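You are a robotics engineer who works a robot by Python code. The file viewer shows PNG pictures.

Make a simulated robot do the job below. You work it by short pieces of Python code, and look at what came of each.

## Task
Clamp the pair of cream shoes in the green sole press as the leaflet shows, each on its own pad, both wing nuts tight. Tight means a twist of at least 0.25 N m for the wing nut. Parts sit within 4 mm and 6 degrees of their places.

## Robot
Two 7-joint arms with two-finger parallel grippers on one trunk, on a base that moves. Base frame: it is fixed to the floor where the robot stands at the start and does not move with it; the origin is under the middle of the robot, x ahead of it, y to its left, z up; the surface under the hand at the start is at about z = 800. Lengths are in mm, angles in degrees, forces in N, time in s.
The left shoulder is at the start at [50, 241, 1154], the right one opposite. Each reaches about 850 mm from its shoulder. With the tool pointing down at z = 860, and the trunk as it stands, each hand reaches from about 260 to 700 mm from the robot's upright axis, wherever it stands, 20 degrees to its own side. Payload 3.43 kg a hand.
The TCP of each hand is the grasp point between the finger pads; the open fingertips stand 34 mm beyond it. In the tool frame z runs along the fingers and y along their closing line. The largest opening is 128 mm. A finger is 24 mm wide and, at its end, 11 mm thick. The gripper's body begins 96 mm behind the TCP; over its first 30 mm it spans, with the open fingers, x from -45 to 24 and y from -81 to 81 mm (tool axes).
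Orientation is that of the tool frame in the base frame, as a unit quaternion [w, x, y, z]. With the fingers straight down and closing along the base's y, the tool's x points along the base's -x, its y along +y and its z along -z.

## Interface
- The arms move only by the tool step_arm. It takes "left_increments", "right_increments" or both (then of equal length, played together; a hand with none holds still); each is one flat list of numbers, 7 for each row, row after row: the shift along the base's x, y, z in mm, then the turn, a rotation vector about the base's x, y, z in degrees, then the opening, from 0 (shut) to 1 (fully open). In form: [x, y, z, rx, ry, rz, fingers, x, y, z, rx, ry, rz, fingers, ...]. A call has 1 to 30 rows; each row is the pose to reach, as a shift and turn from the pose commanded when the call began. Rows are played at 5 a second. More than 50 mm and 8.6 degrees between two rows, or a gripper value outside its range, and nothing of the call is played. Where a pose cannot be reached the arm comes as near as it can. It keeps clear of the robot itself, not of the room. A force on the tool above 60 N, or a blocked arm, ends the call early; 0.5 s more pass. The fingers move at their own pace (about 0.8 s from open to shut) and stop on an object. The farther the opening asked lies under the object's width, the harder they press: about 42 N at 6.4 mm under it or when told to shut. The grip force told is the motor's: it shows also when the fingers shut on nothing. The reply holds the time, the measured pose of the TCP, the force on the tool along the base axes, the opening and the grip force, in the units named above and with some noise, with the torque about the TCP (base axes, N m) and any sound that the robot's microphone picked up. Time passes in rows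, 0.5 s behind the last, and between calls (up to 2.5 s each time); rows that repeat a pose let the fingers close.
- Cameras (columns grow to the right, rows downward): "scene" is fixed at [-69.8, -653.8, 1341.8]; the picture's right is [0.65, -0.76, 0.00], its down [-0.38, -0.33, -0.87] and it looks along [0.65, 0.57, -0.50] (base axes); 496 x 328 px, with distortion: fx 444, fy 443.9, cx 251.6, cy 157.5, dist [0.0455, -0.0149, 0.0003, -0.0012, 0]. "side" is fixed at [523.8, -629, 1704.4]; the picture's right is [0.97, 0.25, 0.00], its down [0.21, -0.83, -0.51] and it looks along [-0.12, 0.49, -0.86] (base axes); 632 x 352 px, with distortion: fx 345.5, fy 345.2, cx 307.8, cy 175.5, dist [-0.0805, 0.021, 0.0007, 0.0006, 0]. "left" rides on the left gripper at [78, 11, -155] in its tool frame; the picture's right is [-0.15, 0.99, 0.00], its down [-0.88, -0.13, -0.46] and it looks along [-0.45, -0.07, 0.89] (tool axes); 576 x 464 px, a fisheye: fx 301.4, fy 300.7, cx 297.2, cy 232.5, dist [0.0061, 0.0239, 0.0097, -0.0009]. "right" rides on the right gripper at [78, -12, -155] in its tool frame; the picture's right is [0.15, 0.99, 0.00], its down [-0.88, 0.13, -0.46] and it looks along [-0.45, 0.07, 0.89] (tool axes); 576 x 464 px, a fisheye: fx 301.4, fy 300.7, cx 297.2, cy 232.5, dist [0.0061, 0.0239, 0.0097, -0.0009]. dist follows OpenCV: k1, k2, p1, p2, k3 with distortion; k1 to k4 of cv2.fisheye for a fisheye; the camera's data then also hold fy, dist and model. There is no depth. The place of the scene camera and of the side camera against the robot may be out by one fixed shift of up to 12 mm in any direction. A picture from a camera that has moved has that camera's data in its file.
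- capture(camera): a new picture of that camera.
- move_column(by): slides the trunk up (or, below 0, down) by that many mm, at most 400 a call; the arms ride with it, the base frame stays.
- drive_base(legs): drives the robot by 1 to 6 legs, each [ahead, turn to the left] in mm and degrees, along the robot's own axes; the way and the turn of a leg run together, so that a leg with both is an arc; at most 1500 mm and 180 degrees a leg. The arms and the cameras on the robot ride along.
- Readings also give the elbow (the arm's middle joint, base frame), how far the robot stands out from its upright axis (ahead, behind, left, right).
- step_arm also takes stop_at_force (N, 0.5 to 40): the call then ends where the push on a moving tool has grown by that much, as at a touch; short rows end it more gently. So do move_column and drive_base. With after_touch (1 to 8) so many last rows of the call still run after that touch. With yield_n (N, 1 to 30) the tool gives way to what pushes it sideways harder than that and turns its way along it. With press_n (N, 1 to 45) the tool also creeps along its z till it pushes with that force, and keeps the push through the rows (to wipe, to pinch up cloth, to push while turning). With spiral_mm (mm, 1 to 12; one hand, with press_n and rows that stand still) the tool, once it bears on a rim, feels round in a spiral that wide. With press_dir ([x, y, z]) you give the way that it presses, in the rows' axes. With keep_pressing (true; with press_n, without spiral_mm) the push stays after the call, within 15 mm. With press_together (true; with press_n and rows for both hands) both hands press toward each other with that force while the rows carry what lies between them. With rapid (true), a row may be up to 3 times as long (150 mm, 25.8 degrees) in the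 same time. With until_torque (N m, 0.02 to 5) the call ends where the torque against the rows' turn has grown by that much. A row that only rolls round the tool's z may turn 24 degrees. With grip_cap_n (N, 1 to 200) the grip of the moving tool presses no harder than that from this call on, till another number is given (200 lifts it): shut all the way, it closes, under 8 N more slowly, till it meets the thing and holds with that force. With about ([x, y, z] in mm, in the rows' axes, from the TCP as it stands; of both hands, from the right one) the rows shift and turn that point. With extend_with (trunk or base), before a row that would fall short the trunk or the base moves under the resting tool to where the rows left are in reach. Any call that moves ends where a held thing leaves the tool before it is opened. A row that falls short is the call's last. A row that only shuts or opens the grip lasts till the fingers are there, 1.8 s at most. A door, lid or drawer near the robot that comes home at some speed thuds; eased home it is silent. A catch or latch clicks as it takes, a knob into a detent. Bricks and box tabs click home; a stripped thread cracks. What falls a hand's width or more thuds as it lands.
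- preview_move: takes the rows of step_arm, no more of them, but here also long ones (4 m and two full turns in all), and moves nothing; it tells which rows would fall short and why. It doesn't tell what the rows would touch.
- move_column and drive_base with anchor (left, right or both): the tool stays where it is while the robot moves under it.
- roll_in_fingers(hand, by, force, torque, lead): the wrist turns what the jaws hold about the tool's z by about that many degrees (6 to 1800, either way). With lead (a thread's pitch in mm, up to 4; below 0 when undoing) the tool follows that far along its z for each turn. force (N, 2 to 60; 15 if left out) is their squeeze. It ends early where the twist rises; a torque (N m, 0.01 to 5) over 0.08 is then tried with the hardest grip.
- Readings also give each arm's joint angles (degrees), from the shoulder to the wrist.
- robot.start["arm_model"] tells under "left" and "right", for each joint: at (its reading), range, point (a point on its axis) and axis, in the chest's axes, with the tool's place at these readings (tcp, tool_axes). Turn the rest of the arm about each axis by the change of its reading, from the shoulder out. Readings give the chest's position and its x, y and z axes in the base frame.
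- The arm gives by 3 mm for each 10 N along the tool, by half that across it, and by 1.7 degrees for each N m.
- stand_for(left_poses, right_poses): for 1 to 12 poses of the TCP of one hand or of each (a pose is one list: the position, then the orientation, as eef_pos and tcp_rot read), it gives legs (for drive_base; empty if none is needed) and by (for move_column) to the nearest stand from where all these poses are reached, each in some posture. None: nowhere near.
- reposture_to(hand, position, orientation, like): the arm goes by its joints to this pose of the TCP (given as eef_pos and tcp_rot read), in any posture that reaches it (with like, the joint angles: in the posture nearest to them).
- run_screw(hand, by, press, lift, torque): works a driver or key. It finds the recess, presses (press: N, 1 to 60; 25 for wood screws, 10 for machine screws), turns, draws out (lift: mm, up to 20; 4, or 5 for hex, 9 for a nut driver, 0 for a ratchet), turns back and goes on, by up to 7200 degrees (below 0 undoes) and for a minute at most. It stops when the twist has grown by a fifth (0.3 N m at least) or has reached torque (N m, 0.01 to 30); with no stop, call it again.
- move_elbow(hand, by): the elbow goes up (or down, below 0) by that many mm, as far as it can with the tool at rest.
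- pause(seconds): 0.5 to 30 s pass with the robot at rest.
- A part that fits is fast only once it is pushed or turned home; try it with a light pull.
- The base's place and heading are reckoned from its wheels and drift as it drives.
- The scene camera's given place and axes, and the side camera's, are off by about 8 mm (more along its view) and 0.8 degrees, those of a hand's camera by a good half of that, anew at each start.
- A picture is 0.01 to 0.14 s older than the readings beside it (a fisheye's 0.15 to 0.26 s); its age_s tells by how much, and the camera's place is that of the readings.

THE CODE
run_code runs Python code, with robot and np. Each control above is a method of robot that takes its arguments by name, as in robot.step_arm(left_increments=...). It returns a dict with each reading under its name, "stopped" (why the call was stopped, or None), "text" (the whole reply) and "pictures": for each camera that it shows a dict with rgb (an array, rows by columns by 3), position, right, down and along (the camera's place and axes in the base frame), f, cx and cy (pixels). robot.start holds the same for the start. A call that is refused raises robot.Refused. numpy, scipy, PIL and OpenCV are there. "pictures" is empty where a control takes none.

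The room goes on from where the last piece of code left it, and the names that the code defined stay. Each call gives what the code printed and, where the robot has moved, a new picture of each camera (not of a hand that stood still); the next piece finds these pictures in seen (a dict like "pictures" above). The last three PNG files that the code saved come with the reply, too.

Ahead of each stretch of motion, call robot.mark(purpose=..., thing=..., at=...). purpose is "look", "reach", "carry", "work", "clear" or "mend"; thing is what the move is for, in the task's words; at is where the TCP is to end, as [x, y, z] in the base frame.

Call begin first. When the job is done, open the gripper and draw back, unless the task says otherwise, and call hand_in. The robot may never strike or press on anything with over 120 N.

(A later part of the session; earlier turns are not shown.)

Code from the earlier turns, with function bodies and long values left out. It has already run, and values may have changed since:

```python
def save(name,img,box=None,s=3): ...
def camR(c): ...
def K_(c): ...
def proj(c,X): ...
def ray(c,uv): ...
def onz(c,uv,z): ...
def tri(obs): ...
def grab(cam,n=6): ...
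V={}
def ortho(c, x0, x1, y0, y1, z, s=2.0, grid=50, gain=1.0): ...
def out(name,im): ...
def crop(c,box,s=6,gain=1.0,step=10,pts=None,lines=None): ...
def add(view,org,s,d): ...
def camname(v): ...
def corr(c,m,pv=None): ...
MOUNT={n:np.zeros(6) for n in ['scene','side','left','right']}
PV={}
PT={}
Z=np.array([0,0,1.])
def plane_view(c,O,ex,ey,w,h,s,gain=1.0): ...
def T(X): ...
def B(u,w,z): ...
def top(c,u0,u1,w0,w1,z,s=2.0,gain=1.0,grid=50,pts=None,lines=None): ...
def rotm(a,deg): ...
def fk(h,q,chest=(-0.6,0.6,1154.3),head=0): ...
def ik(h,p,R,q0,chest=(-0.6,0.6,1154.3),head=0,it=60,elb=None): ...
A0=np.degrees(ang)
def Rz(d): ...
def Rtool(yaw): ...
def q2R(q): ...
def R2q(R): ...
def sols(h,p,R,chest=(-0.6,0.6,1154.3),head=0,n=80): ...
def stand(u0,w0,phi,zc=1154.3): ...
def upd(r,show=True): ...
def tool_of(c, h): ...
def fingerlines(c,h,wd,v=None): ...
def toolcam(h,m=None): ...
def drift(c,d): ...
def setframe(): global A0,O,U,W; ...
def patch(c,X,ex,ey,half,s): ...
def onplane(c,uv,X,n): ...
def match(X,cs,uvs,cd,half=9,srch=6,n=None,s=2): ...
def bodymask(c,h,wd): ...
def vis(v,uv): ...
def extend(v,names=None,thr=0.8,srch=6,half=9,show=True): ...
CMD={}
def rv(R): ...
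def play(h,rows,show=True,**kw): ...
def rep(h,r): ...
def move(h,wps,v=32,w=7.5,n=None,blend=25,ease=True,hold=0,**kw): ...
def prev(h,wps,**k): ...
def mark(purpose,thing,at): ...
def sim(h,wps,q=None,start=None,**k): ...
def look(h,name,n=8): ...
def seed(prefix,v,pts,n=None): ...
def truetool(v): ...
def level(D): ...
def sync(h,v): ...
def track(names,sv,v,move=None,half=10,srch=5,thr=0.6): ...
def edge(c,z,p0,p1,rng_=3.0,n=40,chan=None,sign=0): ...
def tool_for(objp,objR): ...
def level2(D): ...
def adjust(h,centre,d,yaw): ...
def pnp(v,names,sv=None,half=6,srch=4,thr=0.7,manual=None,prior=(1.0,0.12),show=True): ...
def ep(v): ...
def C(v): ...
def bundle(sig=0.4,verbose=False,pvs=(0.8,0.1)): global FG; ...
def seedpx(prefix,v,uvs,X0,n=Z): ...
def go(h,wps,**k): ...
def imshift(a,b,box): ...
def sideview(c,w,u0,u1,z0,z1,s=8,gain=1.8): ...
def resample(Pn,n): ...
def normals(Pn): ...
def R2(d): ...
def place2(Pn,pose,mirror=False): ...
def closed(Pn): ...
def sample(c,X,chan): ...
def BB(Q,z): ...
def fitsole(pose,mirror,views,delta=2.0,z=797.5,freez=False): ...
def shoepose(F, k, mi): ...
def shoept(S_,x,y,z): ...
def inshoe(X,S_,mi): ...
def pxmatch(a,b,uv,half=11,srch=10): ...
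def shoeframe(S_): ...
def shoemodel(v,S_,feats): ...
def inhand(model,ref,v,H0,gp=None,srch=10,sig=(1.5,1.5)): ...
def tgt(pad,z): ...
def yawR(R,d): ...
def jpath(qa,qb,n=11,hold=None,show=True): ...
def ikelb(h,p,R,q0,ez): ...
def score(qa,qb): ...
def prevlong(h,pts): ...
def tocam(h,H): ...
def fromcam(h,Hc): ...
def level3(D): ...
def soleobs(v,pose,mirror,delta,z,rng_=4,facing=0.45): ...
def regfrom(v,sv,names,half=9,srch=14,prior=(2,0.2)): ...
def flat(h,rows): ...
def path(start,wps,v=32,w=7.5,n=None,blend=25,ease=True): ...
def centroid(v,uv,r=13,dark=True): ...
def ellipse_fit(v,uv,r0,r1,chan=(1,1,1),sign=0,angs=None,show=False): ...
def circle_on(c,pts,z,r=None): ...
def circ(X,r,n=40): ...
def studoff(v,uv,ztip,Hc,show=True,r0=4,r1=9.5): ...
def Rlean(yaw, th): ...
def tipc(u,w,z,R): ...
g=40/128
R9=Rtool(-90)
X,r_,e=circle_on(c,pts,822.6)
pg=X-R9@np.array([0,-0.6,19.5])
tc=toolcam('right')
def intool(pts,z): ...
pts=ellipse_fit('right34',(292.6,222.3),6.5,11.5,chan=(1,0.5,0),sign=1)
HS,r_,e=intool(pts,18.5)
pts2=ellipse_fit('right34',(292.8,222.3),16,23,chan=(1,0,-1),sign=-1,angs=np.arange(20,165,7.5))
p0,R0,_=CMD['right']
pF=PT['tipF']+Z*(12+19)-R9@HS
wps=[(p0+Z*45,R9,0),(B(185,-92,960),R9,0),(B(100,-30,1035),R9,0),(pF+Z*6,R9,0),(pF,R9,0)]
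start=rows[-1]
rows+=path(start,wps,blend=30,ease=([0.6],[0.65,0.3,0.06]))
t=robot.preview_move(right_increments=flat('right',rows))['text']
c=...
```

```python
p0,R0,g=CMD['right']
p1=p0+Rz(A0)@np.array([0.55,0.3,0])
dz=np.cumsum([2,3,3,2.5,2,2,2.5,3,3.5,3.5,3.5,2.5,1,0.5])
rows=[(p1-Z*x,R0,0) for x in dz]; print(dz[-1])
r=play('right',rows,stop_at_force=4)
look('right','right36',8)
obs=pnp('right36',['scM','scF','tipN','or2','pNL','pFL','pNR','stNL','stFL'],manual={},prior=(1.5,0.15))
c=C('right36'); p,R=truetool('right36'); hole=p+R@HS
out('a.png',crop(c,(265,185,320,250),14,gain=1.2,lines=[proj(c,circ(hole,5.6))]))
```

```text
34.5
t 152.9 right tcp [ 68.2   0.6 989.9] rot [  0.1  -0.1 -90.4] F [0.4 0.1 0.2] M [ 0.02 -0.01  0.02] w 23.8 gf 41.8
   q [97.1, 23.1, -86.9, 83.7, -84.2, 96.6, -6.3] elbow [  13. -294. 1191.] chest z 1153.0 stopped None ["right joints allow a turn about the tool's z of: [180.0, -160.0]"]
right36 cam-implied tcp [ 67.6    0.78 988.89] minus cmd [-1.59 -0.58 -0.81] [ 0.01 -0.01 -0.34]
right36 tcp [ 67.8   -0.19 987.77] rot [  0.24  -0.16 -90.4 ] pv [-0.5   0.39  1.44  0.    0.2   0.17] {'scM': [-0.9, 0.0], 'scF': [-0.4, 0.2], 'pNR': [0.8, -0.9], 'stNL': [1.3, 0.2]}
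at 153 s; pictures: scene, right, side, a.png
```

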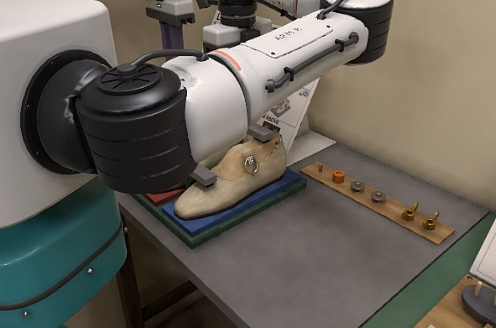

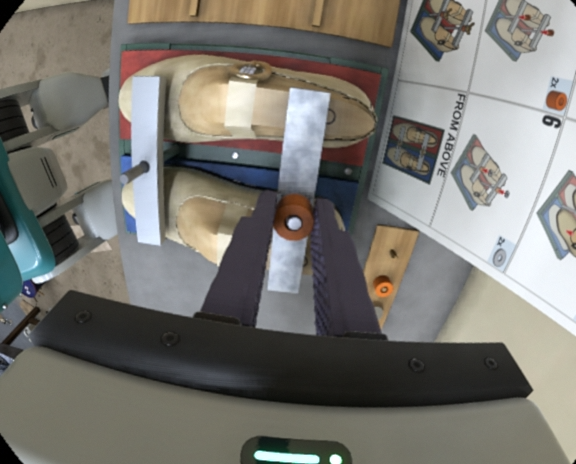

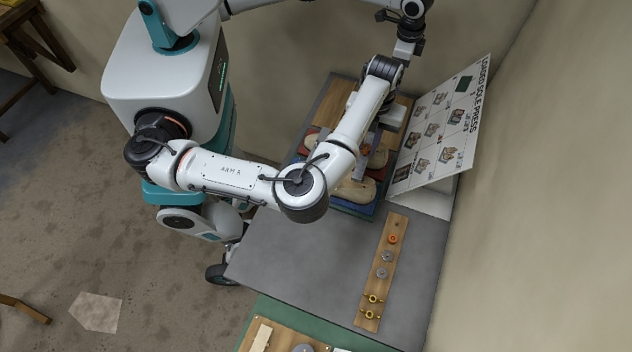

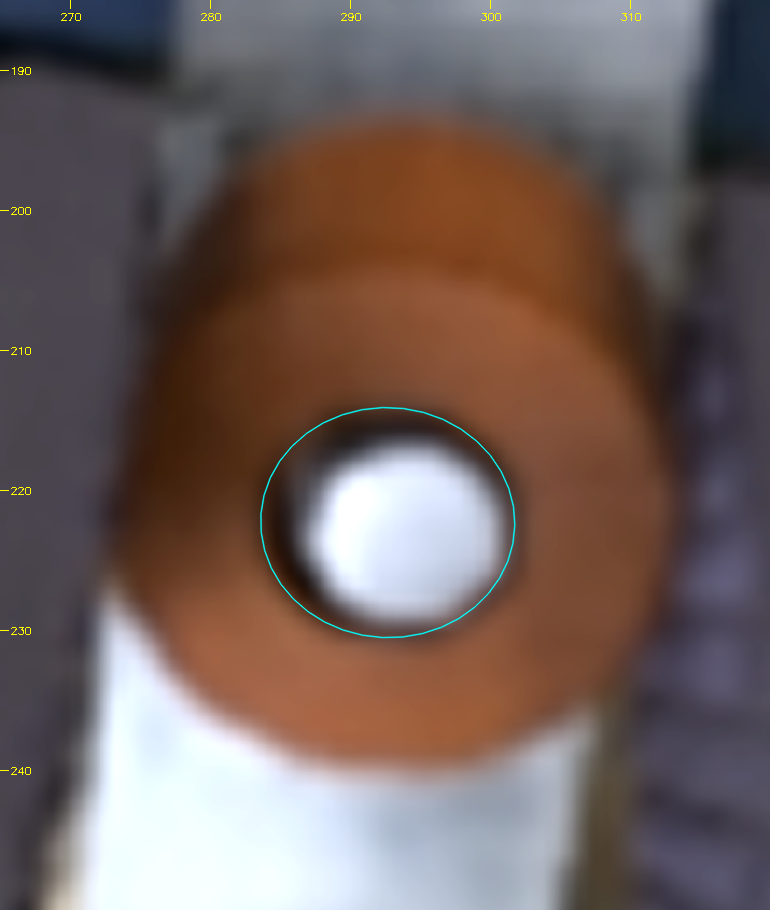

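```python
p0,R0,g=CMD['right']
p1=p0+Rz(A0)@np.array([0.65,0.6,0])
dz=np.cumsum([0.6,1.2,1.5,1.5,1.5,1.5,1.3,1.2,1.2,1.2,1.2,1.2,1.2,1.2,1.2])
rows=[(p1-Z*x,R0,0) for x in dz]; print(dz[-1])
r=play('right',rows,stop_at_force=6)
look('right','right37',8); V['left_s1']=grab('left',8)
c=C('right37'); 
out('a.png',crop(c,(265,185,320,250),12,gain=1.2))
out('b.png',crop(V['left_s1'],(0,180,120,280),8,gain=1.4))
```

```text
18.699999999999996
t 155.0 right tcp [ 68.5   0.3 984.4] rot [  0.1  -0.1 -90.4] F [-0.2 -0.   0.6] M [ 0.03  0.   -0.02] w 23.8 gf 42.0
   q [96.5, 23.2, -87.2, 83.7, -84.7, 96.0, -6.4] elbow [  13. -294. 1185.] chest z 1153.0 stopped stopped in row 8 (right hand): the force on the tool changed by as much as was asked; the commanded pose now lies on the row's line, as far along as the tool got ["right joints allow a turn about the tool's z of: [180.0, -160.0]", "stopped in row 8 (right hand): the force on the tool changed by as much as was asked; the commanded pose now lies on the row's line, as far along as the tool got"]
right37 cam-implied tcp [ 68.97  -0.17 983.66] minus cmd [ 0.47 -0.52 -0.74] [-0.05  0.1   0.15]
at 155 s; pictures: scene, right, side, a.png, b.png
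```

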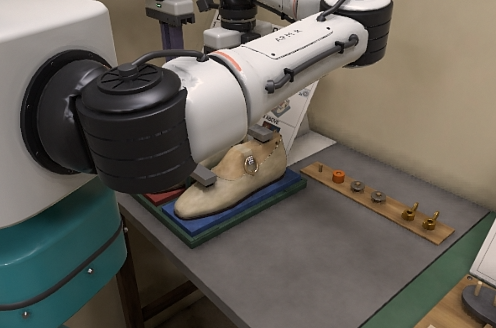

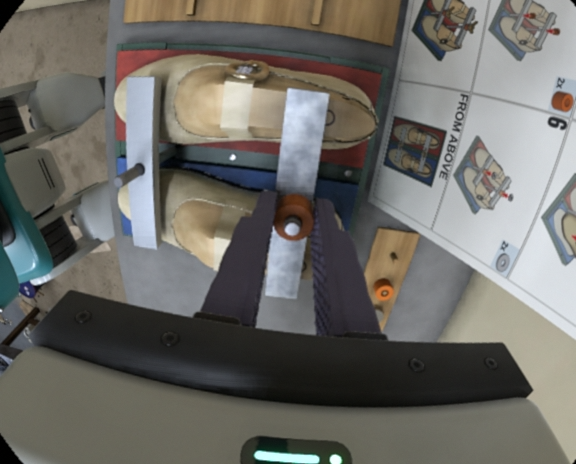

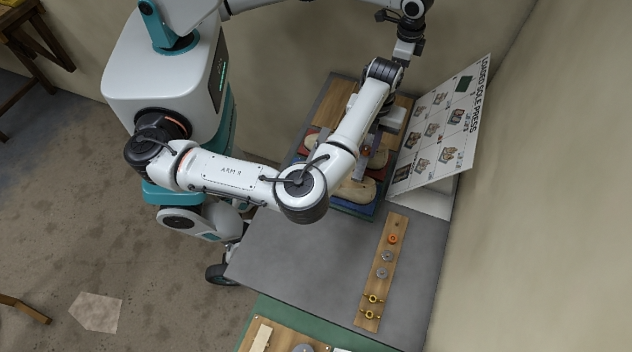

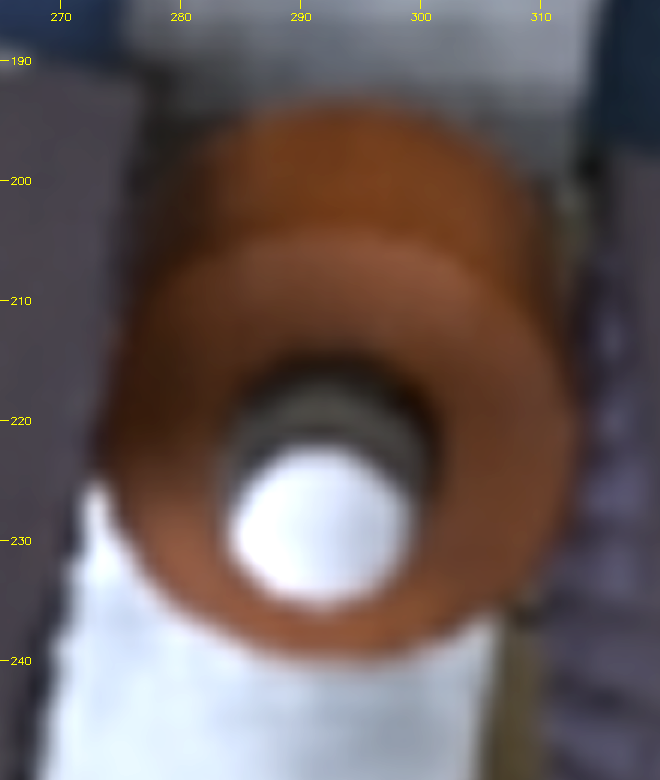

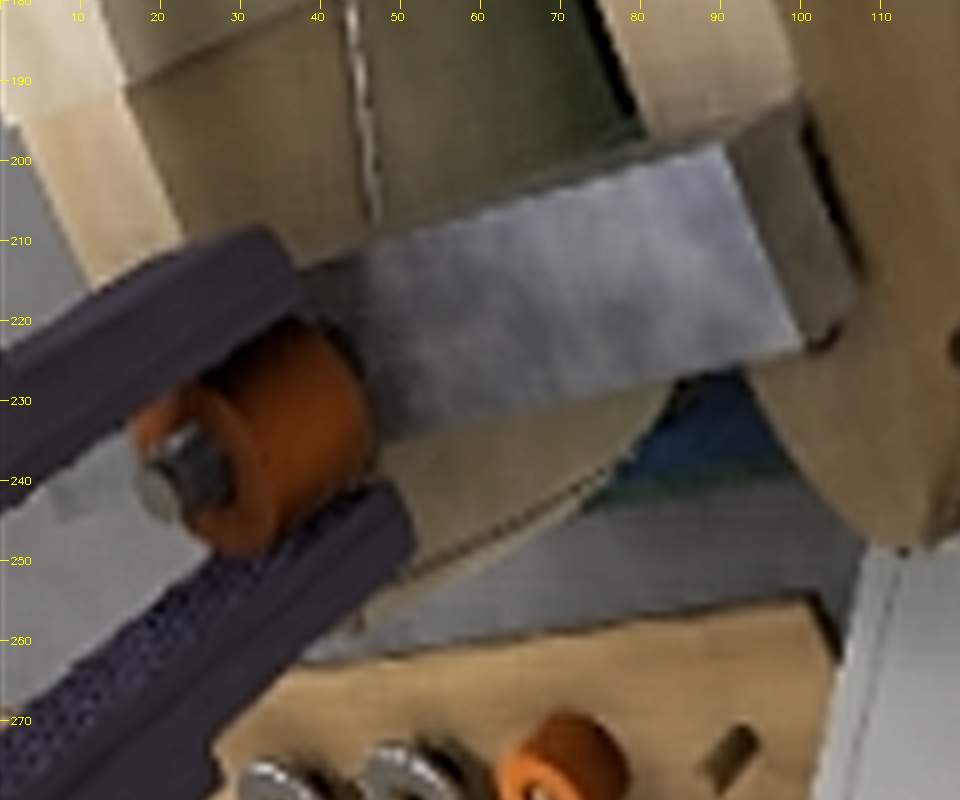

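```python
mark('work','orange spring',B(68.6,0.8,977.5))
p0,R0,g=CMD['right']
r=play('right',[(p0,R0,0)]*6,press_n=8)
look('right','right38',8); V['left_s1']=grab('left',8)
c=C('right38'); 
out('a.png',crop(c,(265,185,320,250),12,gain=1.2))
out('b.png',crop(V['left_s1'],(0,180,120,280),8,gain=1.4))
```

```text
t 156.3 right tcp [ 68.4   0.3 984.3] rot [  0.3  -0.1 -90.4] F [-0.6 -1.2  7.4] M [-0.04  0.06  0.  ] w 23.8 gf 41.8
   q [96.4, 23.2, -87.2, 83.7, -84.8, 95.9, -6.4] elbow [  13. -294. 1185.] chest z 1152.9 stopped None ["right joints allow a turn about the tool's z of: [180.0, -160.0]"]
right38 cam-implied tcp [ 68.9   -0.23 983.58] minus cmd [ 0.49 -0.55 -0.72] [-0.07  0.12  0.1 ]
at 156 s; pictures: scene, side, a.png, b.png
```

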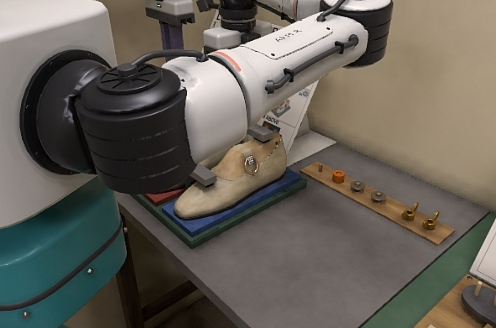

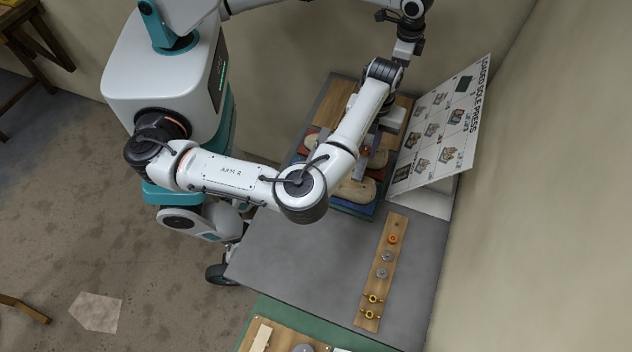

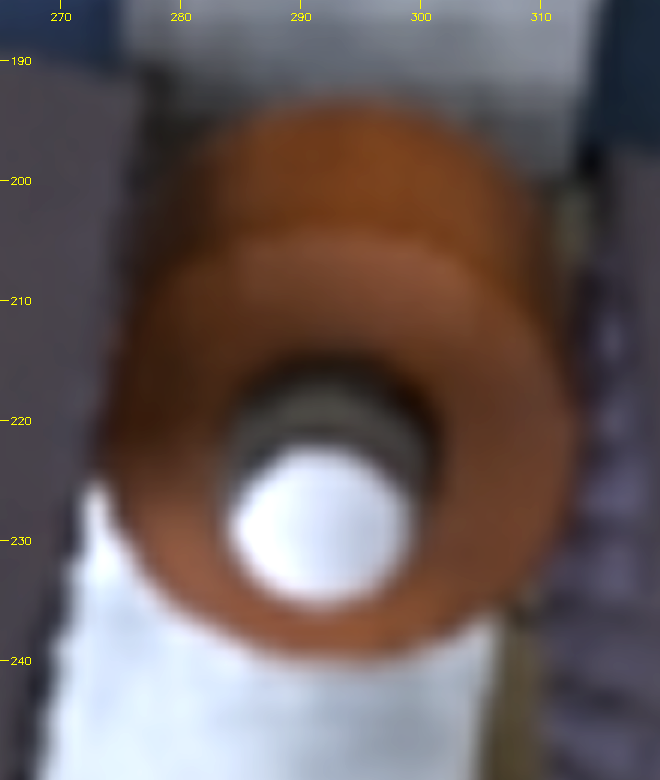

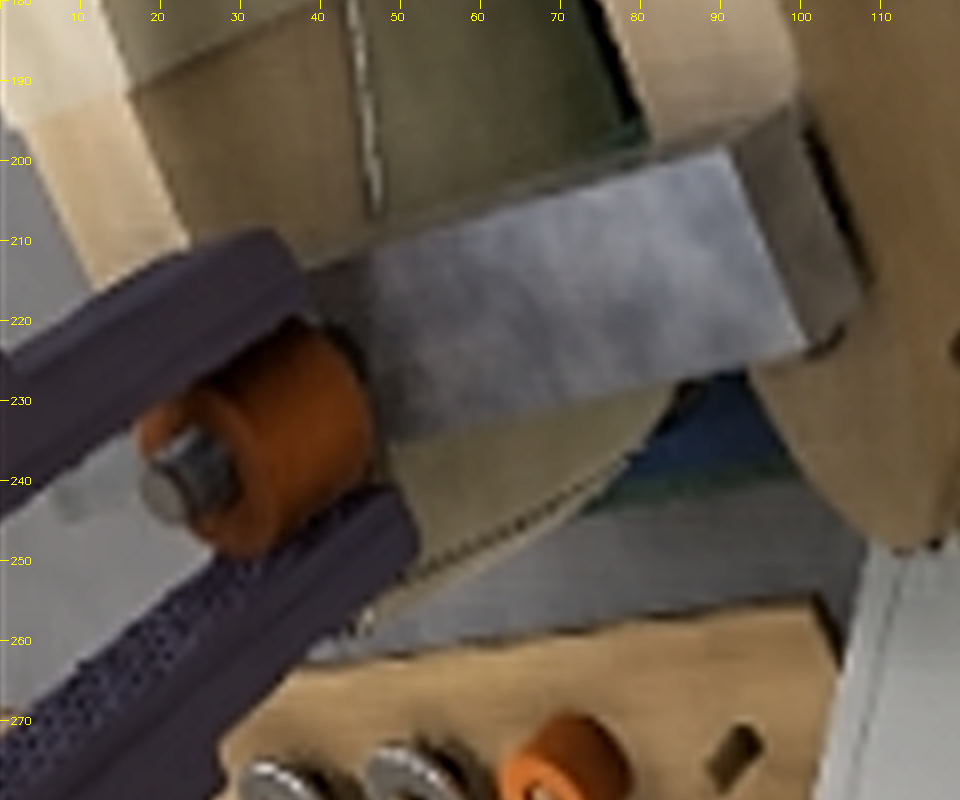

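```python
p0,R0,g=CMD['right']
dd=[(-0.3,0.3),(-0.6,0.6),(-0.8,0.6),(-0.7,0.5),(-0.6,0.5),(-0.6,0.5),(-0.6,0.5),(-0.6,0.5)]
r=play('right',[(p0+Rz(A0)@np.array([a,b,0]),R0,0) for a,b in dd],press_n=5)
look('right','right39',8); V['left_s1']=grab('left',8)
c=C('right39'); 
out('a.png',crop(c,(265,185,320,250),12,gain=1.2))
out('b.png',crop(V['left_s1'],(0,180,120,280),8,gain=1.4))
```

```text
t 158.1 right tcp [ 68.3   0.4 984.3] rot [  0.1  -0.1 -90.5] F [ 1.8 -0.8  4. ] M [-0.05 -0.04  0.02] w 23.8 gf 42.4
   q [96.5, 23.1, -87.2, 83.7, -84.8, 96.0, -6.2] elbow [  13. -294. 1185.] chest z 1152.9 stopped None ["right joints allow a turn about the tool's z of: [180.0, -160.0]"]
right39 cam-implied tcp [ 68.77  -0.09 983.66] minus cmd [ 0.48 -0.5  -0.64] [-0.1  -0.01  0.17]
at 158 s; pictures: scene, side, a.png, b.png
```

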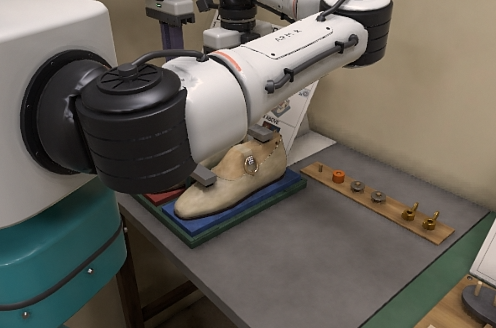

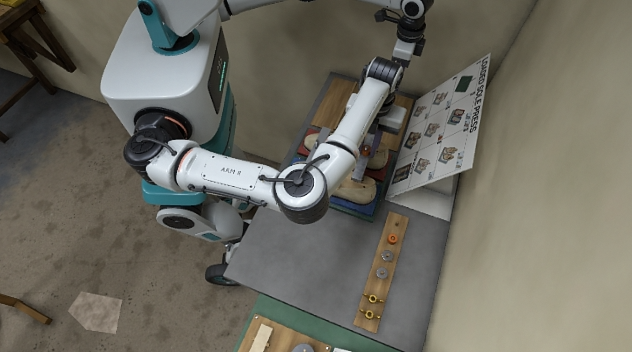

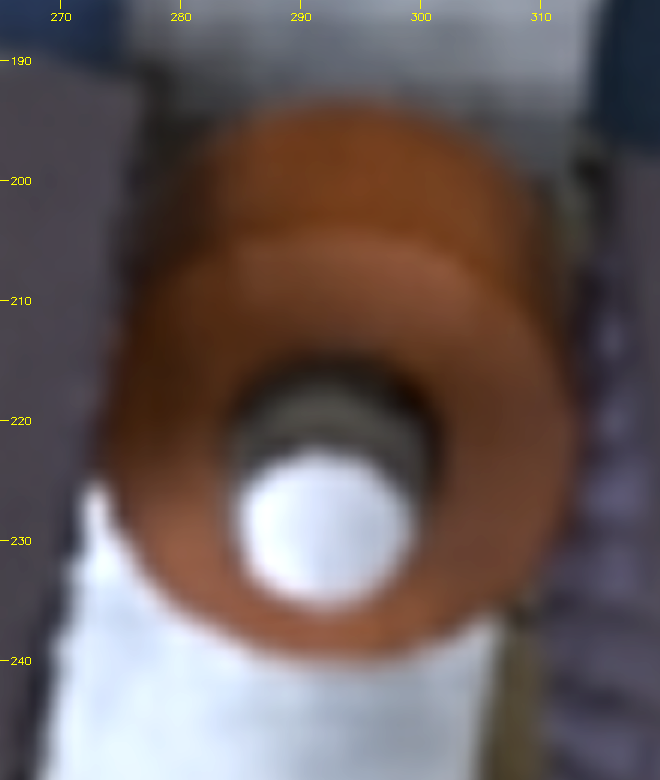

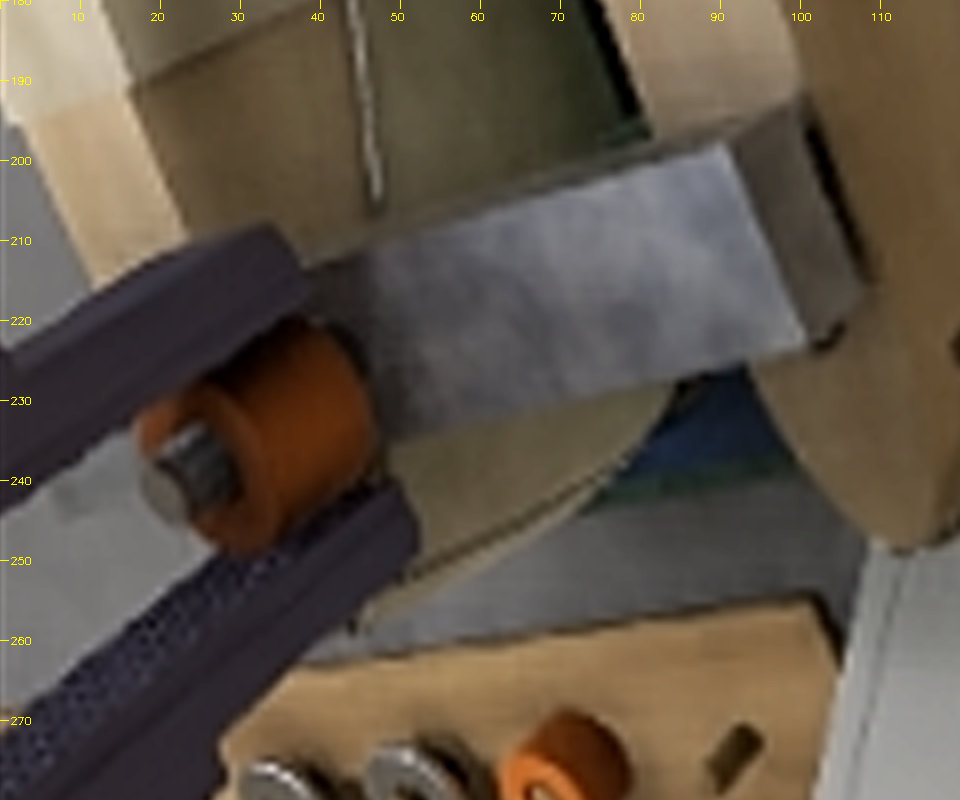

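```python
c=corr(V['left_s1'],MOUNT['left'],PV.get('left18',PV.get('left16')))
print([k for k in PV if k.startswith('left')])
cl=C('left16')
tp=proj(cl,PT['tipF'])[0]; print(tp, proj(cl,B(68.1,0.1,940)))
sh=np.array([20.6,241.2])-tp
L=[proj(cl,circ(B(68.1,0.1,z),r))+sh for z,r in [(974.7,4),(965.3,12.6),(946,12.6),(940,12.6)]]
L.append(proj(cl,np.array([B(53.3,79.2,939.7),B(79.4,79.9,939.7),B(82.2,-80,939.7),B(56.8,-81,939.7),B(53.3,79.2,939.7)]))+sh)
out('a.png',crop(V['left_s1'],(0,180,120,280),9,gain=1.6,lines=L))
```

```text
['left0', 'left1', 'left2', 'left3', 'left4', 'left5', 'left6', 'left7', 'left8', 'left10', 'left9', 'left11', 'left12', 'left13', 'left14']
[ 19.10519058 239.74247349] [[ 41.42026906 223.35990094]]
at 158 s; pictures: a.png
```

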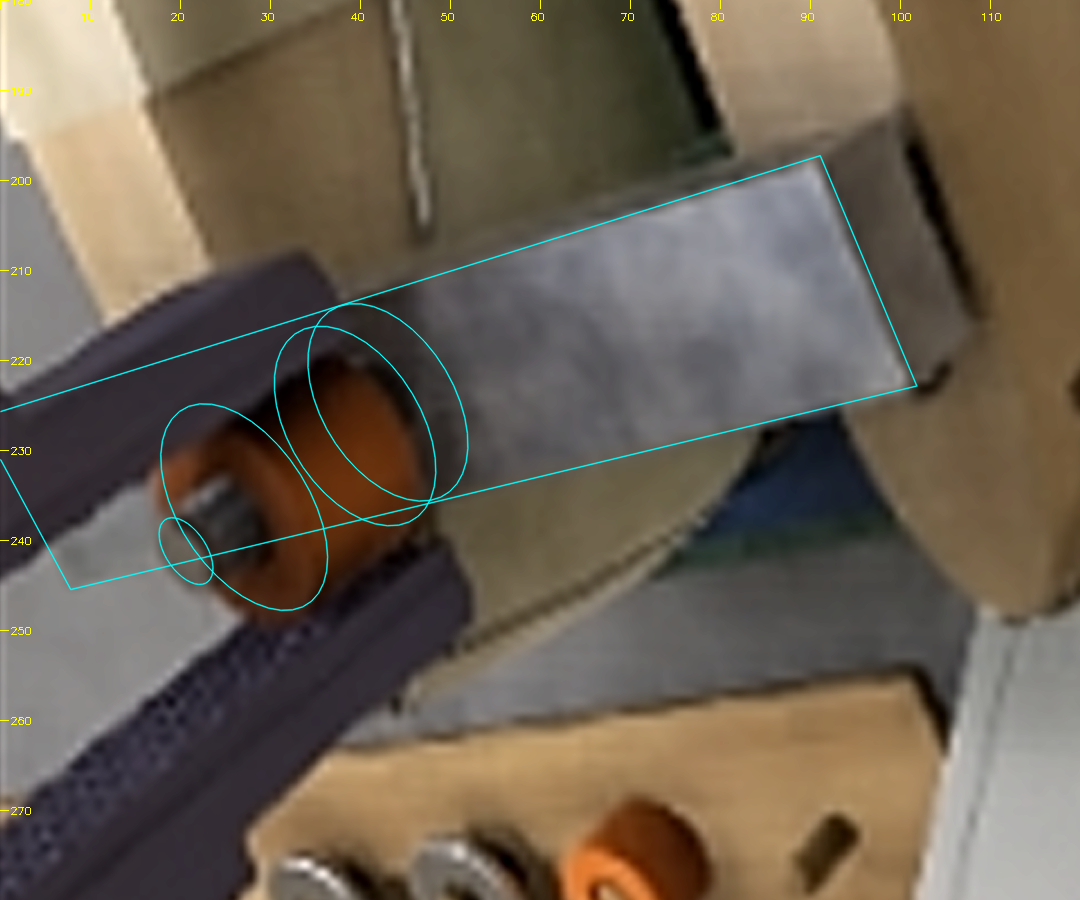

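```python
p0,R0,g=CMD['right']
r=play('right',[(p0,R0,0)]*3,press_n=6,spiral_mm=2)
look('right','right40',8); V['left_s1']=grab('left',8)
c=C('right40'); 
out('a.png',crop(c,(265,185,320,250),12,gain=1.2))
out('b.png',crop(V['left_s1'],(0,180,120,280),9,gain=1.6,lines=L))
```

```text
t 163.2 right tcp [ 67.8  -1.6 975.1] rot [  1.3   0.3 -90.4] F [0.1 0.4 0.8] M [ 0.05 -0.01  0.02] w 23.6 gf 41.1
   q [95.5, 24.4, -87.3, 85.8, -85.8, 94.3, -5.7] elbow [  15. -300. 1179.] chest z 1152.9 stopped stopped in row 3 (right hand): it sank and bears again, or is held from two sides; the commanded pose is now the measured one ["right joints allow a turn about the tool's z of: [180.0, -160.0]", 'the right tool went since the first touch: [-1.3, -1.1, -9.0]', 'stopped in row 3 (right hand): it sank and bears again, or is held from two sides; the commanded pose is now the measured one']
right40 cam-implied tcp [ 67.85  -0.66 974.43] minus cmd [ 0.09  0.92 -0.67] [-0.08  0.15  0.12]
at 163 s; pictures: scene, right, side, a.png, b.png
```

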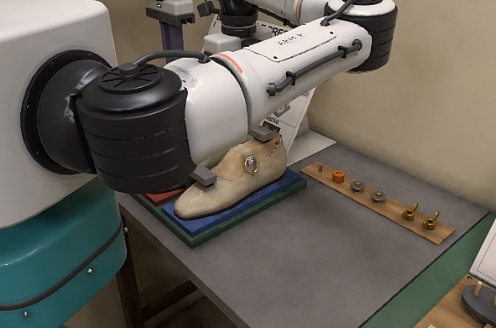

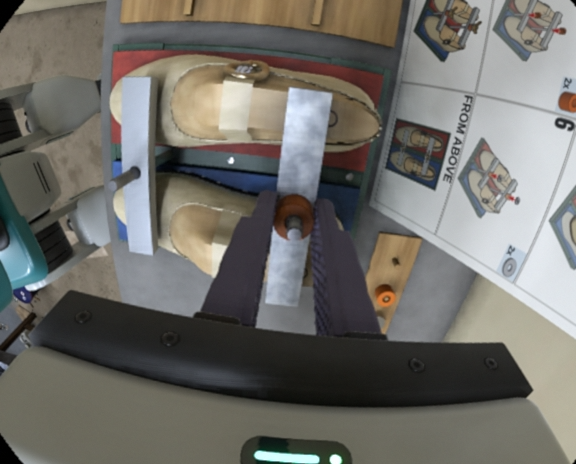

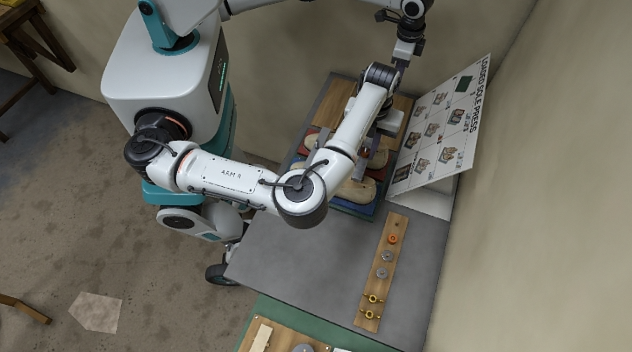

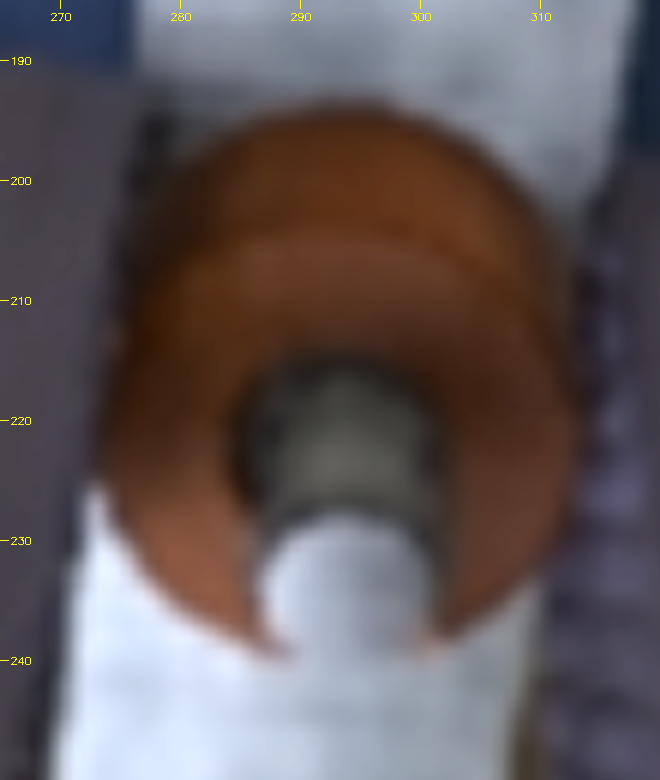

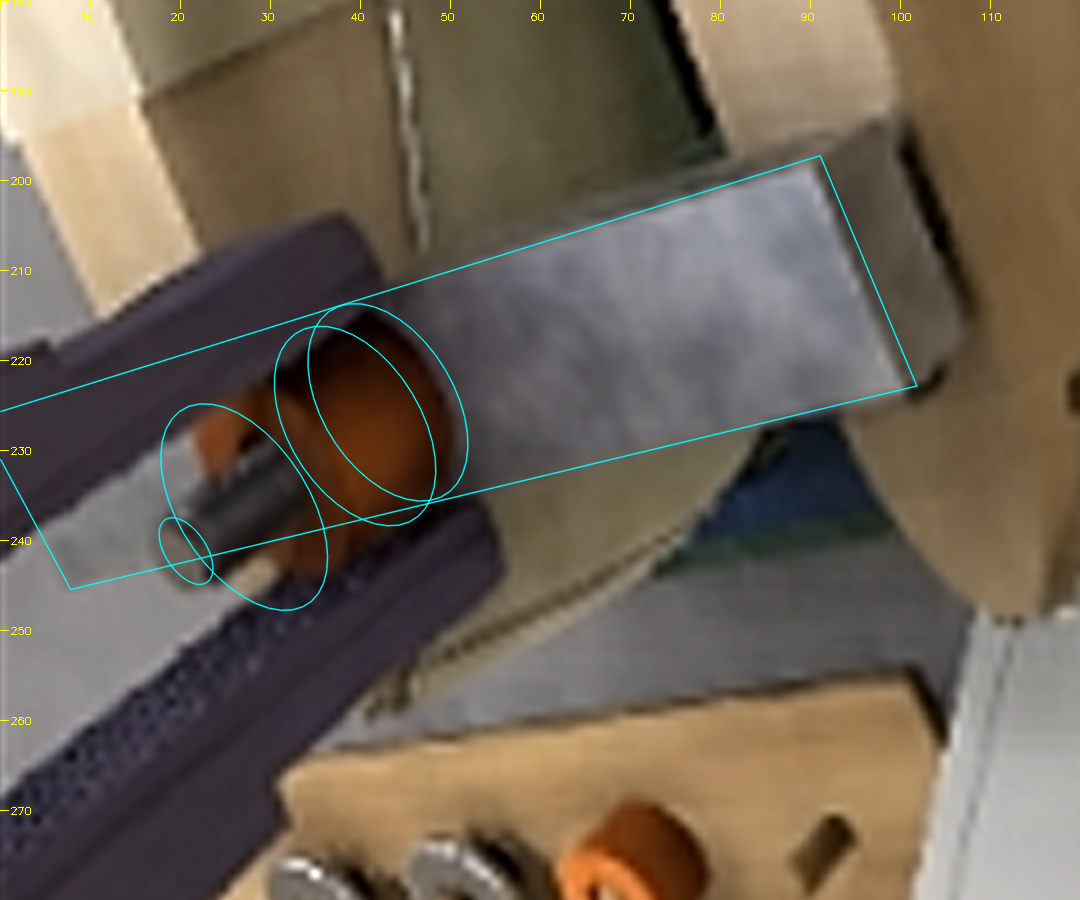

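```python
obs=pnp('right40',['scM','scF','tipN','or2','pNL','pFL','pNR','stNL','stFL'],sv='right35',manual={},prior=(1.5,0.15))
sync('right','right40'); g=40/128
p0,R0,_=CMD['right']
mark('clear','orange spring',B(68,-3,1020))
play('right',[(p0,R0,g)],show=False)
mark('reach','second orange spring',B(211.5,-149.9,842))
wps=[(B(68,-5,1022),R9,g),(B(150,-110,1005),R9,g),(B(209,-149,930),R9,g),(B(211.4,-149.9,872),R9,g)]
r=go('right',wps,blend=22)
look('right','right41',8)
obs=pnp('right41',['or2','wa1','wa2','stNL','stFL','pFR','scF'],manual={},prior=(1.2,0.12))
c=C('right41')
pts=ellipse_fit('right41',proj(c,PT['or2'])[0],5.5,10,chan=(1,0,0),sign=1)
X,r_,e=circle_on(c,pts,822.6); print('spring hole',T(X),r_,e)
out('a.png',crop(c,(160,100,440,340),4,pts=np.r_[pts,proj(c,np.array([PT[k] for k in ['or2','wa1','wa2','stNL','stFL','pFR','scF']]))]))
```

```text
right40 tcp [ 67.59  -0.1  974.17] rot [  1.1    0.42 -90.2 ] pv [-0.31 -0.55 -0.02  0.03  0.04 -0.07] {'scM': [0.0, -0.1], 'scF': [-0.7, 0.3], 'stNL': [0.8, -0.2]}
t 167.0 right tcp [ 211.9 -150.5  872.9] rot [  0.    0.  -90.3] F [ 0.7  1.  -1. ] M [0.01 0.   0.01] w 39.8 gf 0.0
   q [84.8, 37.7, -89.4, 66.6, -92.8, 86.0, -38.5] elbow [   9. -370. 1131.] chest z 1153.0 stopped None ["right joints allow a turn about the tool's z of: [210.0, -130.0]"]
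right41 cam-implied tcp [ 211.73 -150.31  871.4 ] minus cmd [ 0.33 -0.41 -0.6 ] [-0.   -0.02 -0.17]
right41 tcp [ 212.07 -150.34  872.04] rot [  0.05  -0.02 -90.28] pv [ 0.42  0.4  -0.53  0.01 -0.03  0.11] {'or2': [0.4, 0.9], 'wa1': [-1.7, -0.3], 'stNL': [0.2, -0.2]}
spring hole [ 210.85713418 -149.43103406  822.6       ] 5.462949396485768 0.0535174270832206
at 167 s; pictures: scene, right, side, a.png
```

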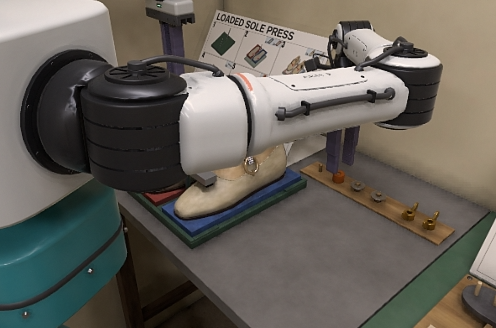

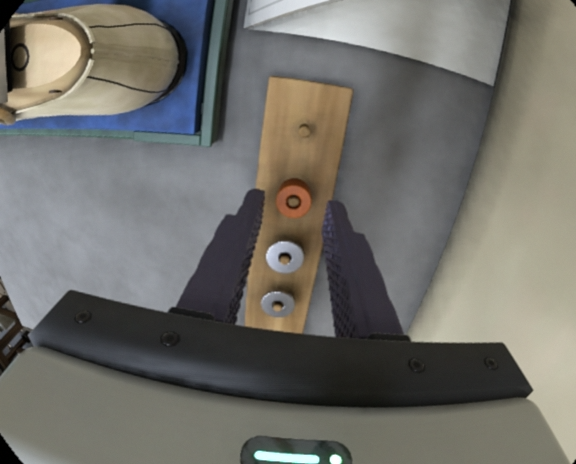

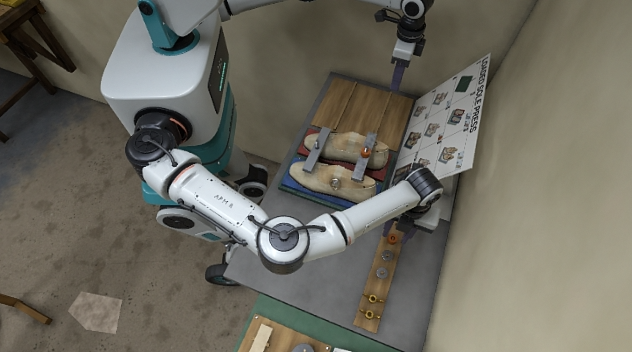

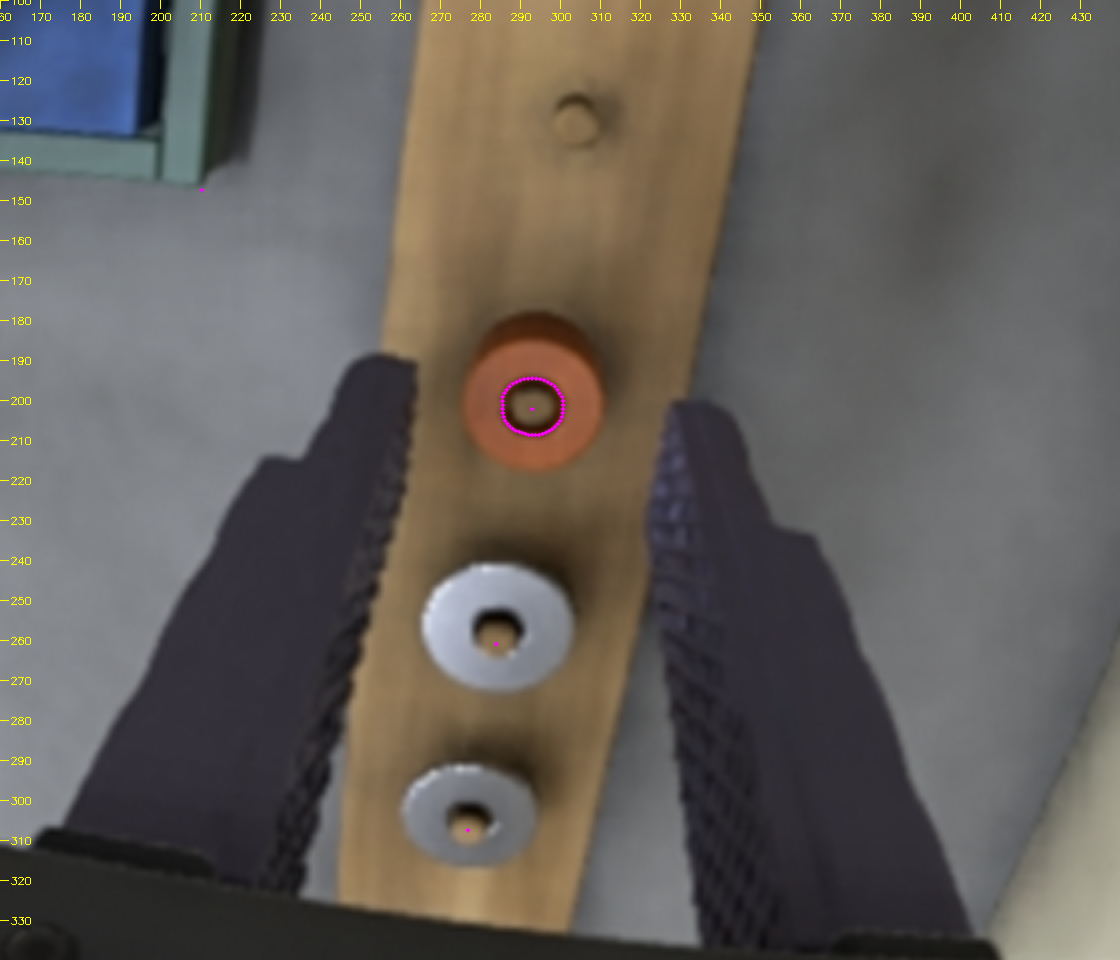

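```python
sync('right','right41')
pg=X-R9@np.array([0,-0.5,20.5]); print(T(pg))
r=go('right',[(pg+Z*20,R9,g),(pg,R9,g)],v=8,blend=8,ease=([0.6],[0.6,0.25]))
r=play('right',[(pg,R9,0)])
look('right','right42',8)
obs=pnp('right42',['wa1','stNL','stFL','pFR'],sv='right41',manual={},prior=(1.0,0.12))
p,R=truetool('right42'); zt=T(p)[2]-822.6
pts=ellipse_fit('right42',(292.6,221),6.5,11.5,chan=(1,0.5,0),sign=1)
HS2,r_,e=intool(pts,zt); print(HS2,r_,e)
out('a.png',crop(V['right42'],(240,160,350,280),8,gain=1.3,pts=pts))
```

```text
[ 211.35713418 -149.43103406  843.1       ]
t 168.5 right tcp [ 211.7 -149.7  844.6] rot [  0.    0.  -89.7] F [ 0.4 -0.5  0.3] M [-0.    0.02 -0.01] w 39.8 gf 0.1
   q [82.1, 36.9, -90.0, 65.2, -93.8, 83.0, -39.4] elbow [  12. -365. 1116.] chest z 1153.0 stopped None ["right joints allow a turn about the tool's z of: [210.0, -130.0]"]
t 169.3 right tcp [ 211.6 -149.8  844.5] rot [  0.    0.  -89.7] F [ 0.1 -1.1  1. ] M [-0.01  0.01 -0.01] w 24.0 gf 42.3
   q [82.1, 36.9, -90.0, 65.2, -93.8, 83.0, -39.4] elbow [  12. -365. 1116.] chest z 1153.0 stopped None ["right joints allow a turn about the tool's z of: [210.0, -130.0]"]
right42 cam-implied tcp [ 211.83 -148.84  843.09] minus cmd [ 0.47  0.59 -0.01] [-0.05 -0.08  0.31]
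right42 tcp [ 212.02 -148.69  842.06] rot [  0.07  -0.13 -89.87] pv [ 0.34 -0.53  0.86  0.01 -0.04  0.18] {'wa1': [-0.8, -0.1], 'stNL': [0.6, 0.1]}
[-0.80127426 -0.61597714 19.46032624] 5.638688220917672 0.08291009690051654
at 169 s; pictures: scene, right, side, a.png
```

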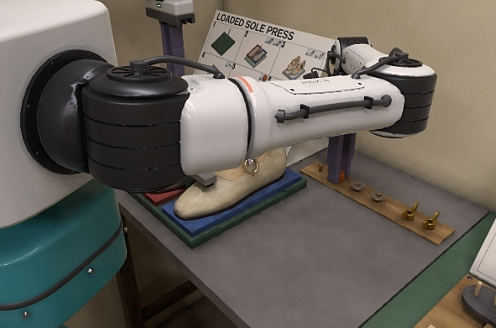

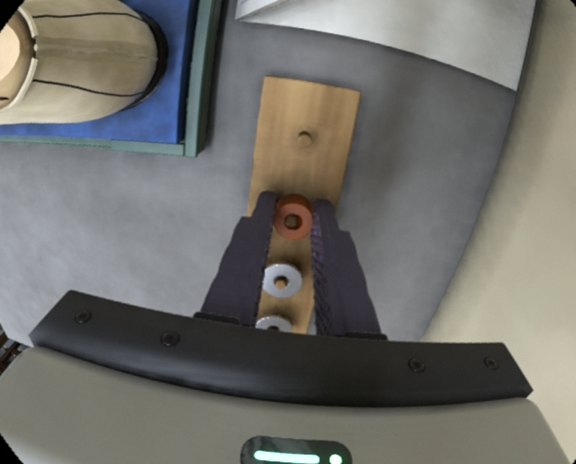

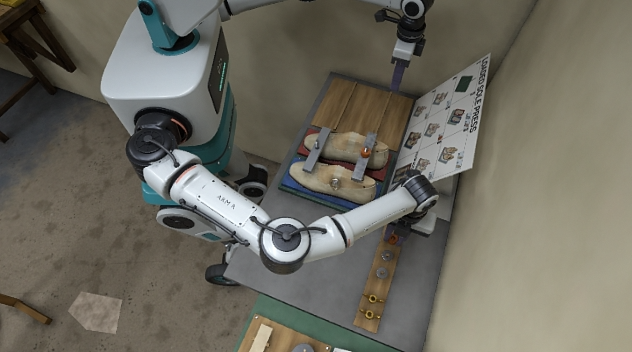

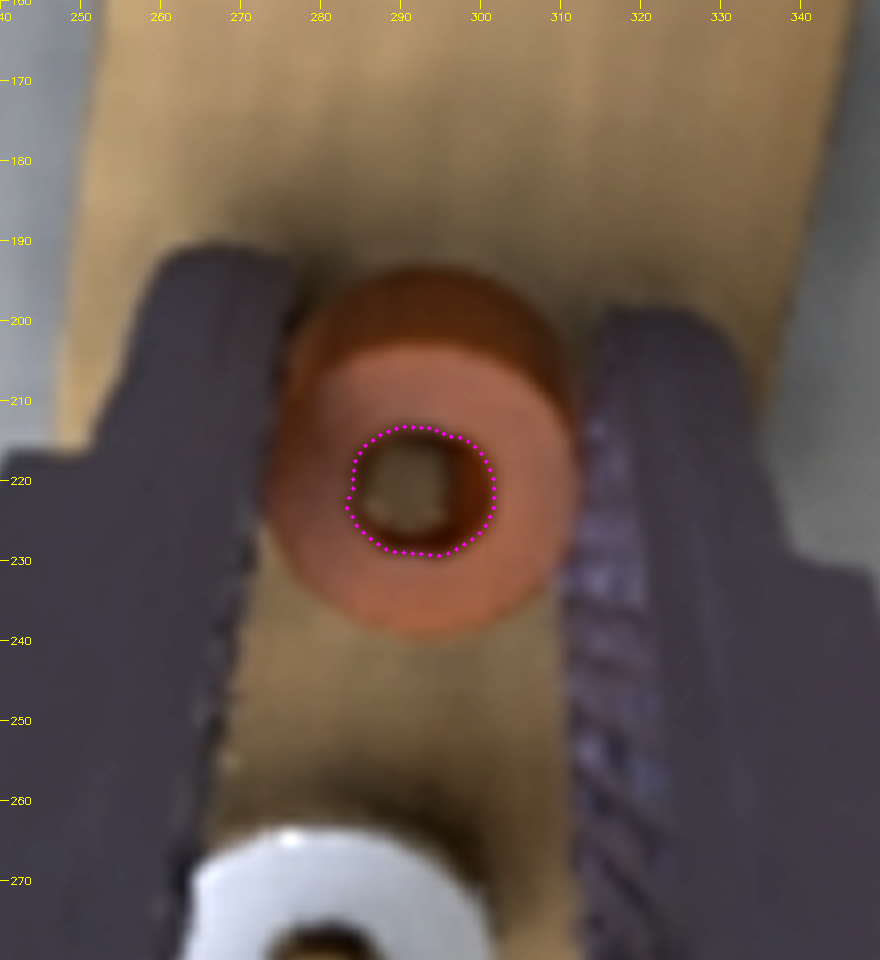

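```python
PT['tipN']=B(-69.9,0.0,932.9)
HS2=np.array([-0.7,-0.6,19.5])
sync('right','right42'); CMD['right'][2]=0
p0,R0,_=CMD['right']
pN=PT['tipN']+Z*(12+17.5)-R9@HS2; print(T(pN))
wps=[(p0+Z*50,R9,0),(B(160,-145,985),R9,0),(B(20,-85,1000),R9,0),(B(-64,-8,998),R9,0),(pN,R9,0)]
mark('carry','second orange spring',B(-69.3,0.7,934))
rows=[(p0+Z*x,R9,0) for x in (2,7,16,28)]
start=rows[-1]; rows+=path(start,wps,blend=35,ease=([0.6],[0.65,0.3,0.06]))
t=robot.preview_move(right_increments=flat('right',rows))['text']; print(t,len(rows))
print(np.round([T(x[0]) for x in rows]))
if 'every row is in reach' in t:
    r=play('right',rows)
    look('right','right43',8)
    obs=pnp('right43',['scN','scM','scF','wa1','wa2','pNL','pFL','pNR','pFR','eNL','stNL','stFL'],sv='right30',manual={},prior=(1.5,0.15))
    c=C('right43'); p,R=truetool('right43'); hole=p+R@HS2; print('hole',T(hole))
    out('a.png',crop(c,(200,20,520,300),3.6,pts=proj(c,np.array([hole,B(-69.9,0,897.5)]+[PT[k] for k in ['scN','scM','scF','tipN','tipF','pNL','pFL','pNR','pFR']]))))
```

```text
[-69.3   0.7 981.9]
every row is in reach 20
[[ 212. -149.  844.]
 [ 212. -149.  849.]
 [ 212. -149.  858.]
 [ 212. -149.  870.]
 [ 212. -149.  885.]
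 [ 201. -148.  912.]
 [ 184. -147.  942.]
 [ 168. -145.  967.]
 [ 148. -139.  983.]
 [ 122. -129.  989.]
 [  94. -117.  992.]
 [  66. -105.  995.]
 [  38.  -92.  998.]
 [  13.  -76.  999.]
 [ -10.  -57.  999.]
 [ -33.  -37.  999.]
 [ -59.  -12.  996.]
 [ -66.   -4.  990.]
 [ -69.   -0.  983.]
 [ -69.    1.  982.]]
t 173.6 right tcp [-69.8  -1.1 984.2] rot [ -0.3   0.1 -89.7] F [0.2 0.5 0.7] M [0. 0. 0.] w 24.0 gf 41.6
   q [97.5, 22.3, -85.5, 109.0, -80.8, 94.6, 19.5] elbow [  13. -290. 1192.] chest z 1152.7 stopped None ["right joints allow a turn about the tool's z of: [190.0, -190.0]"]
right43 cam-implied tcp [-69.86  -0.89 982.6 ] minus cmd [-0.56 -1.59  0.7 ] [0.03 0.28 0.3 ]
right43 tcp [-70.08  -1.5  984.6 ] rot [ -0.24   0.19 -89.71] pv [-0.3   1.24 -1.52 -0.06 -0.01  0.01] {'scN': [-0.3, 0.2], 'scM': [0.4, -0.2], 'stFL': [-0.0, 0.2]}
hole [-70.77189511  -2.2124732  965.10747407]
at 174 s; pictures: scene, right, side, a.png
```

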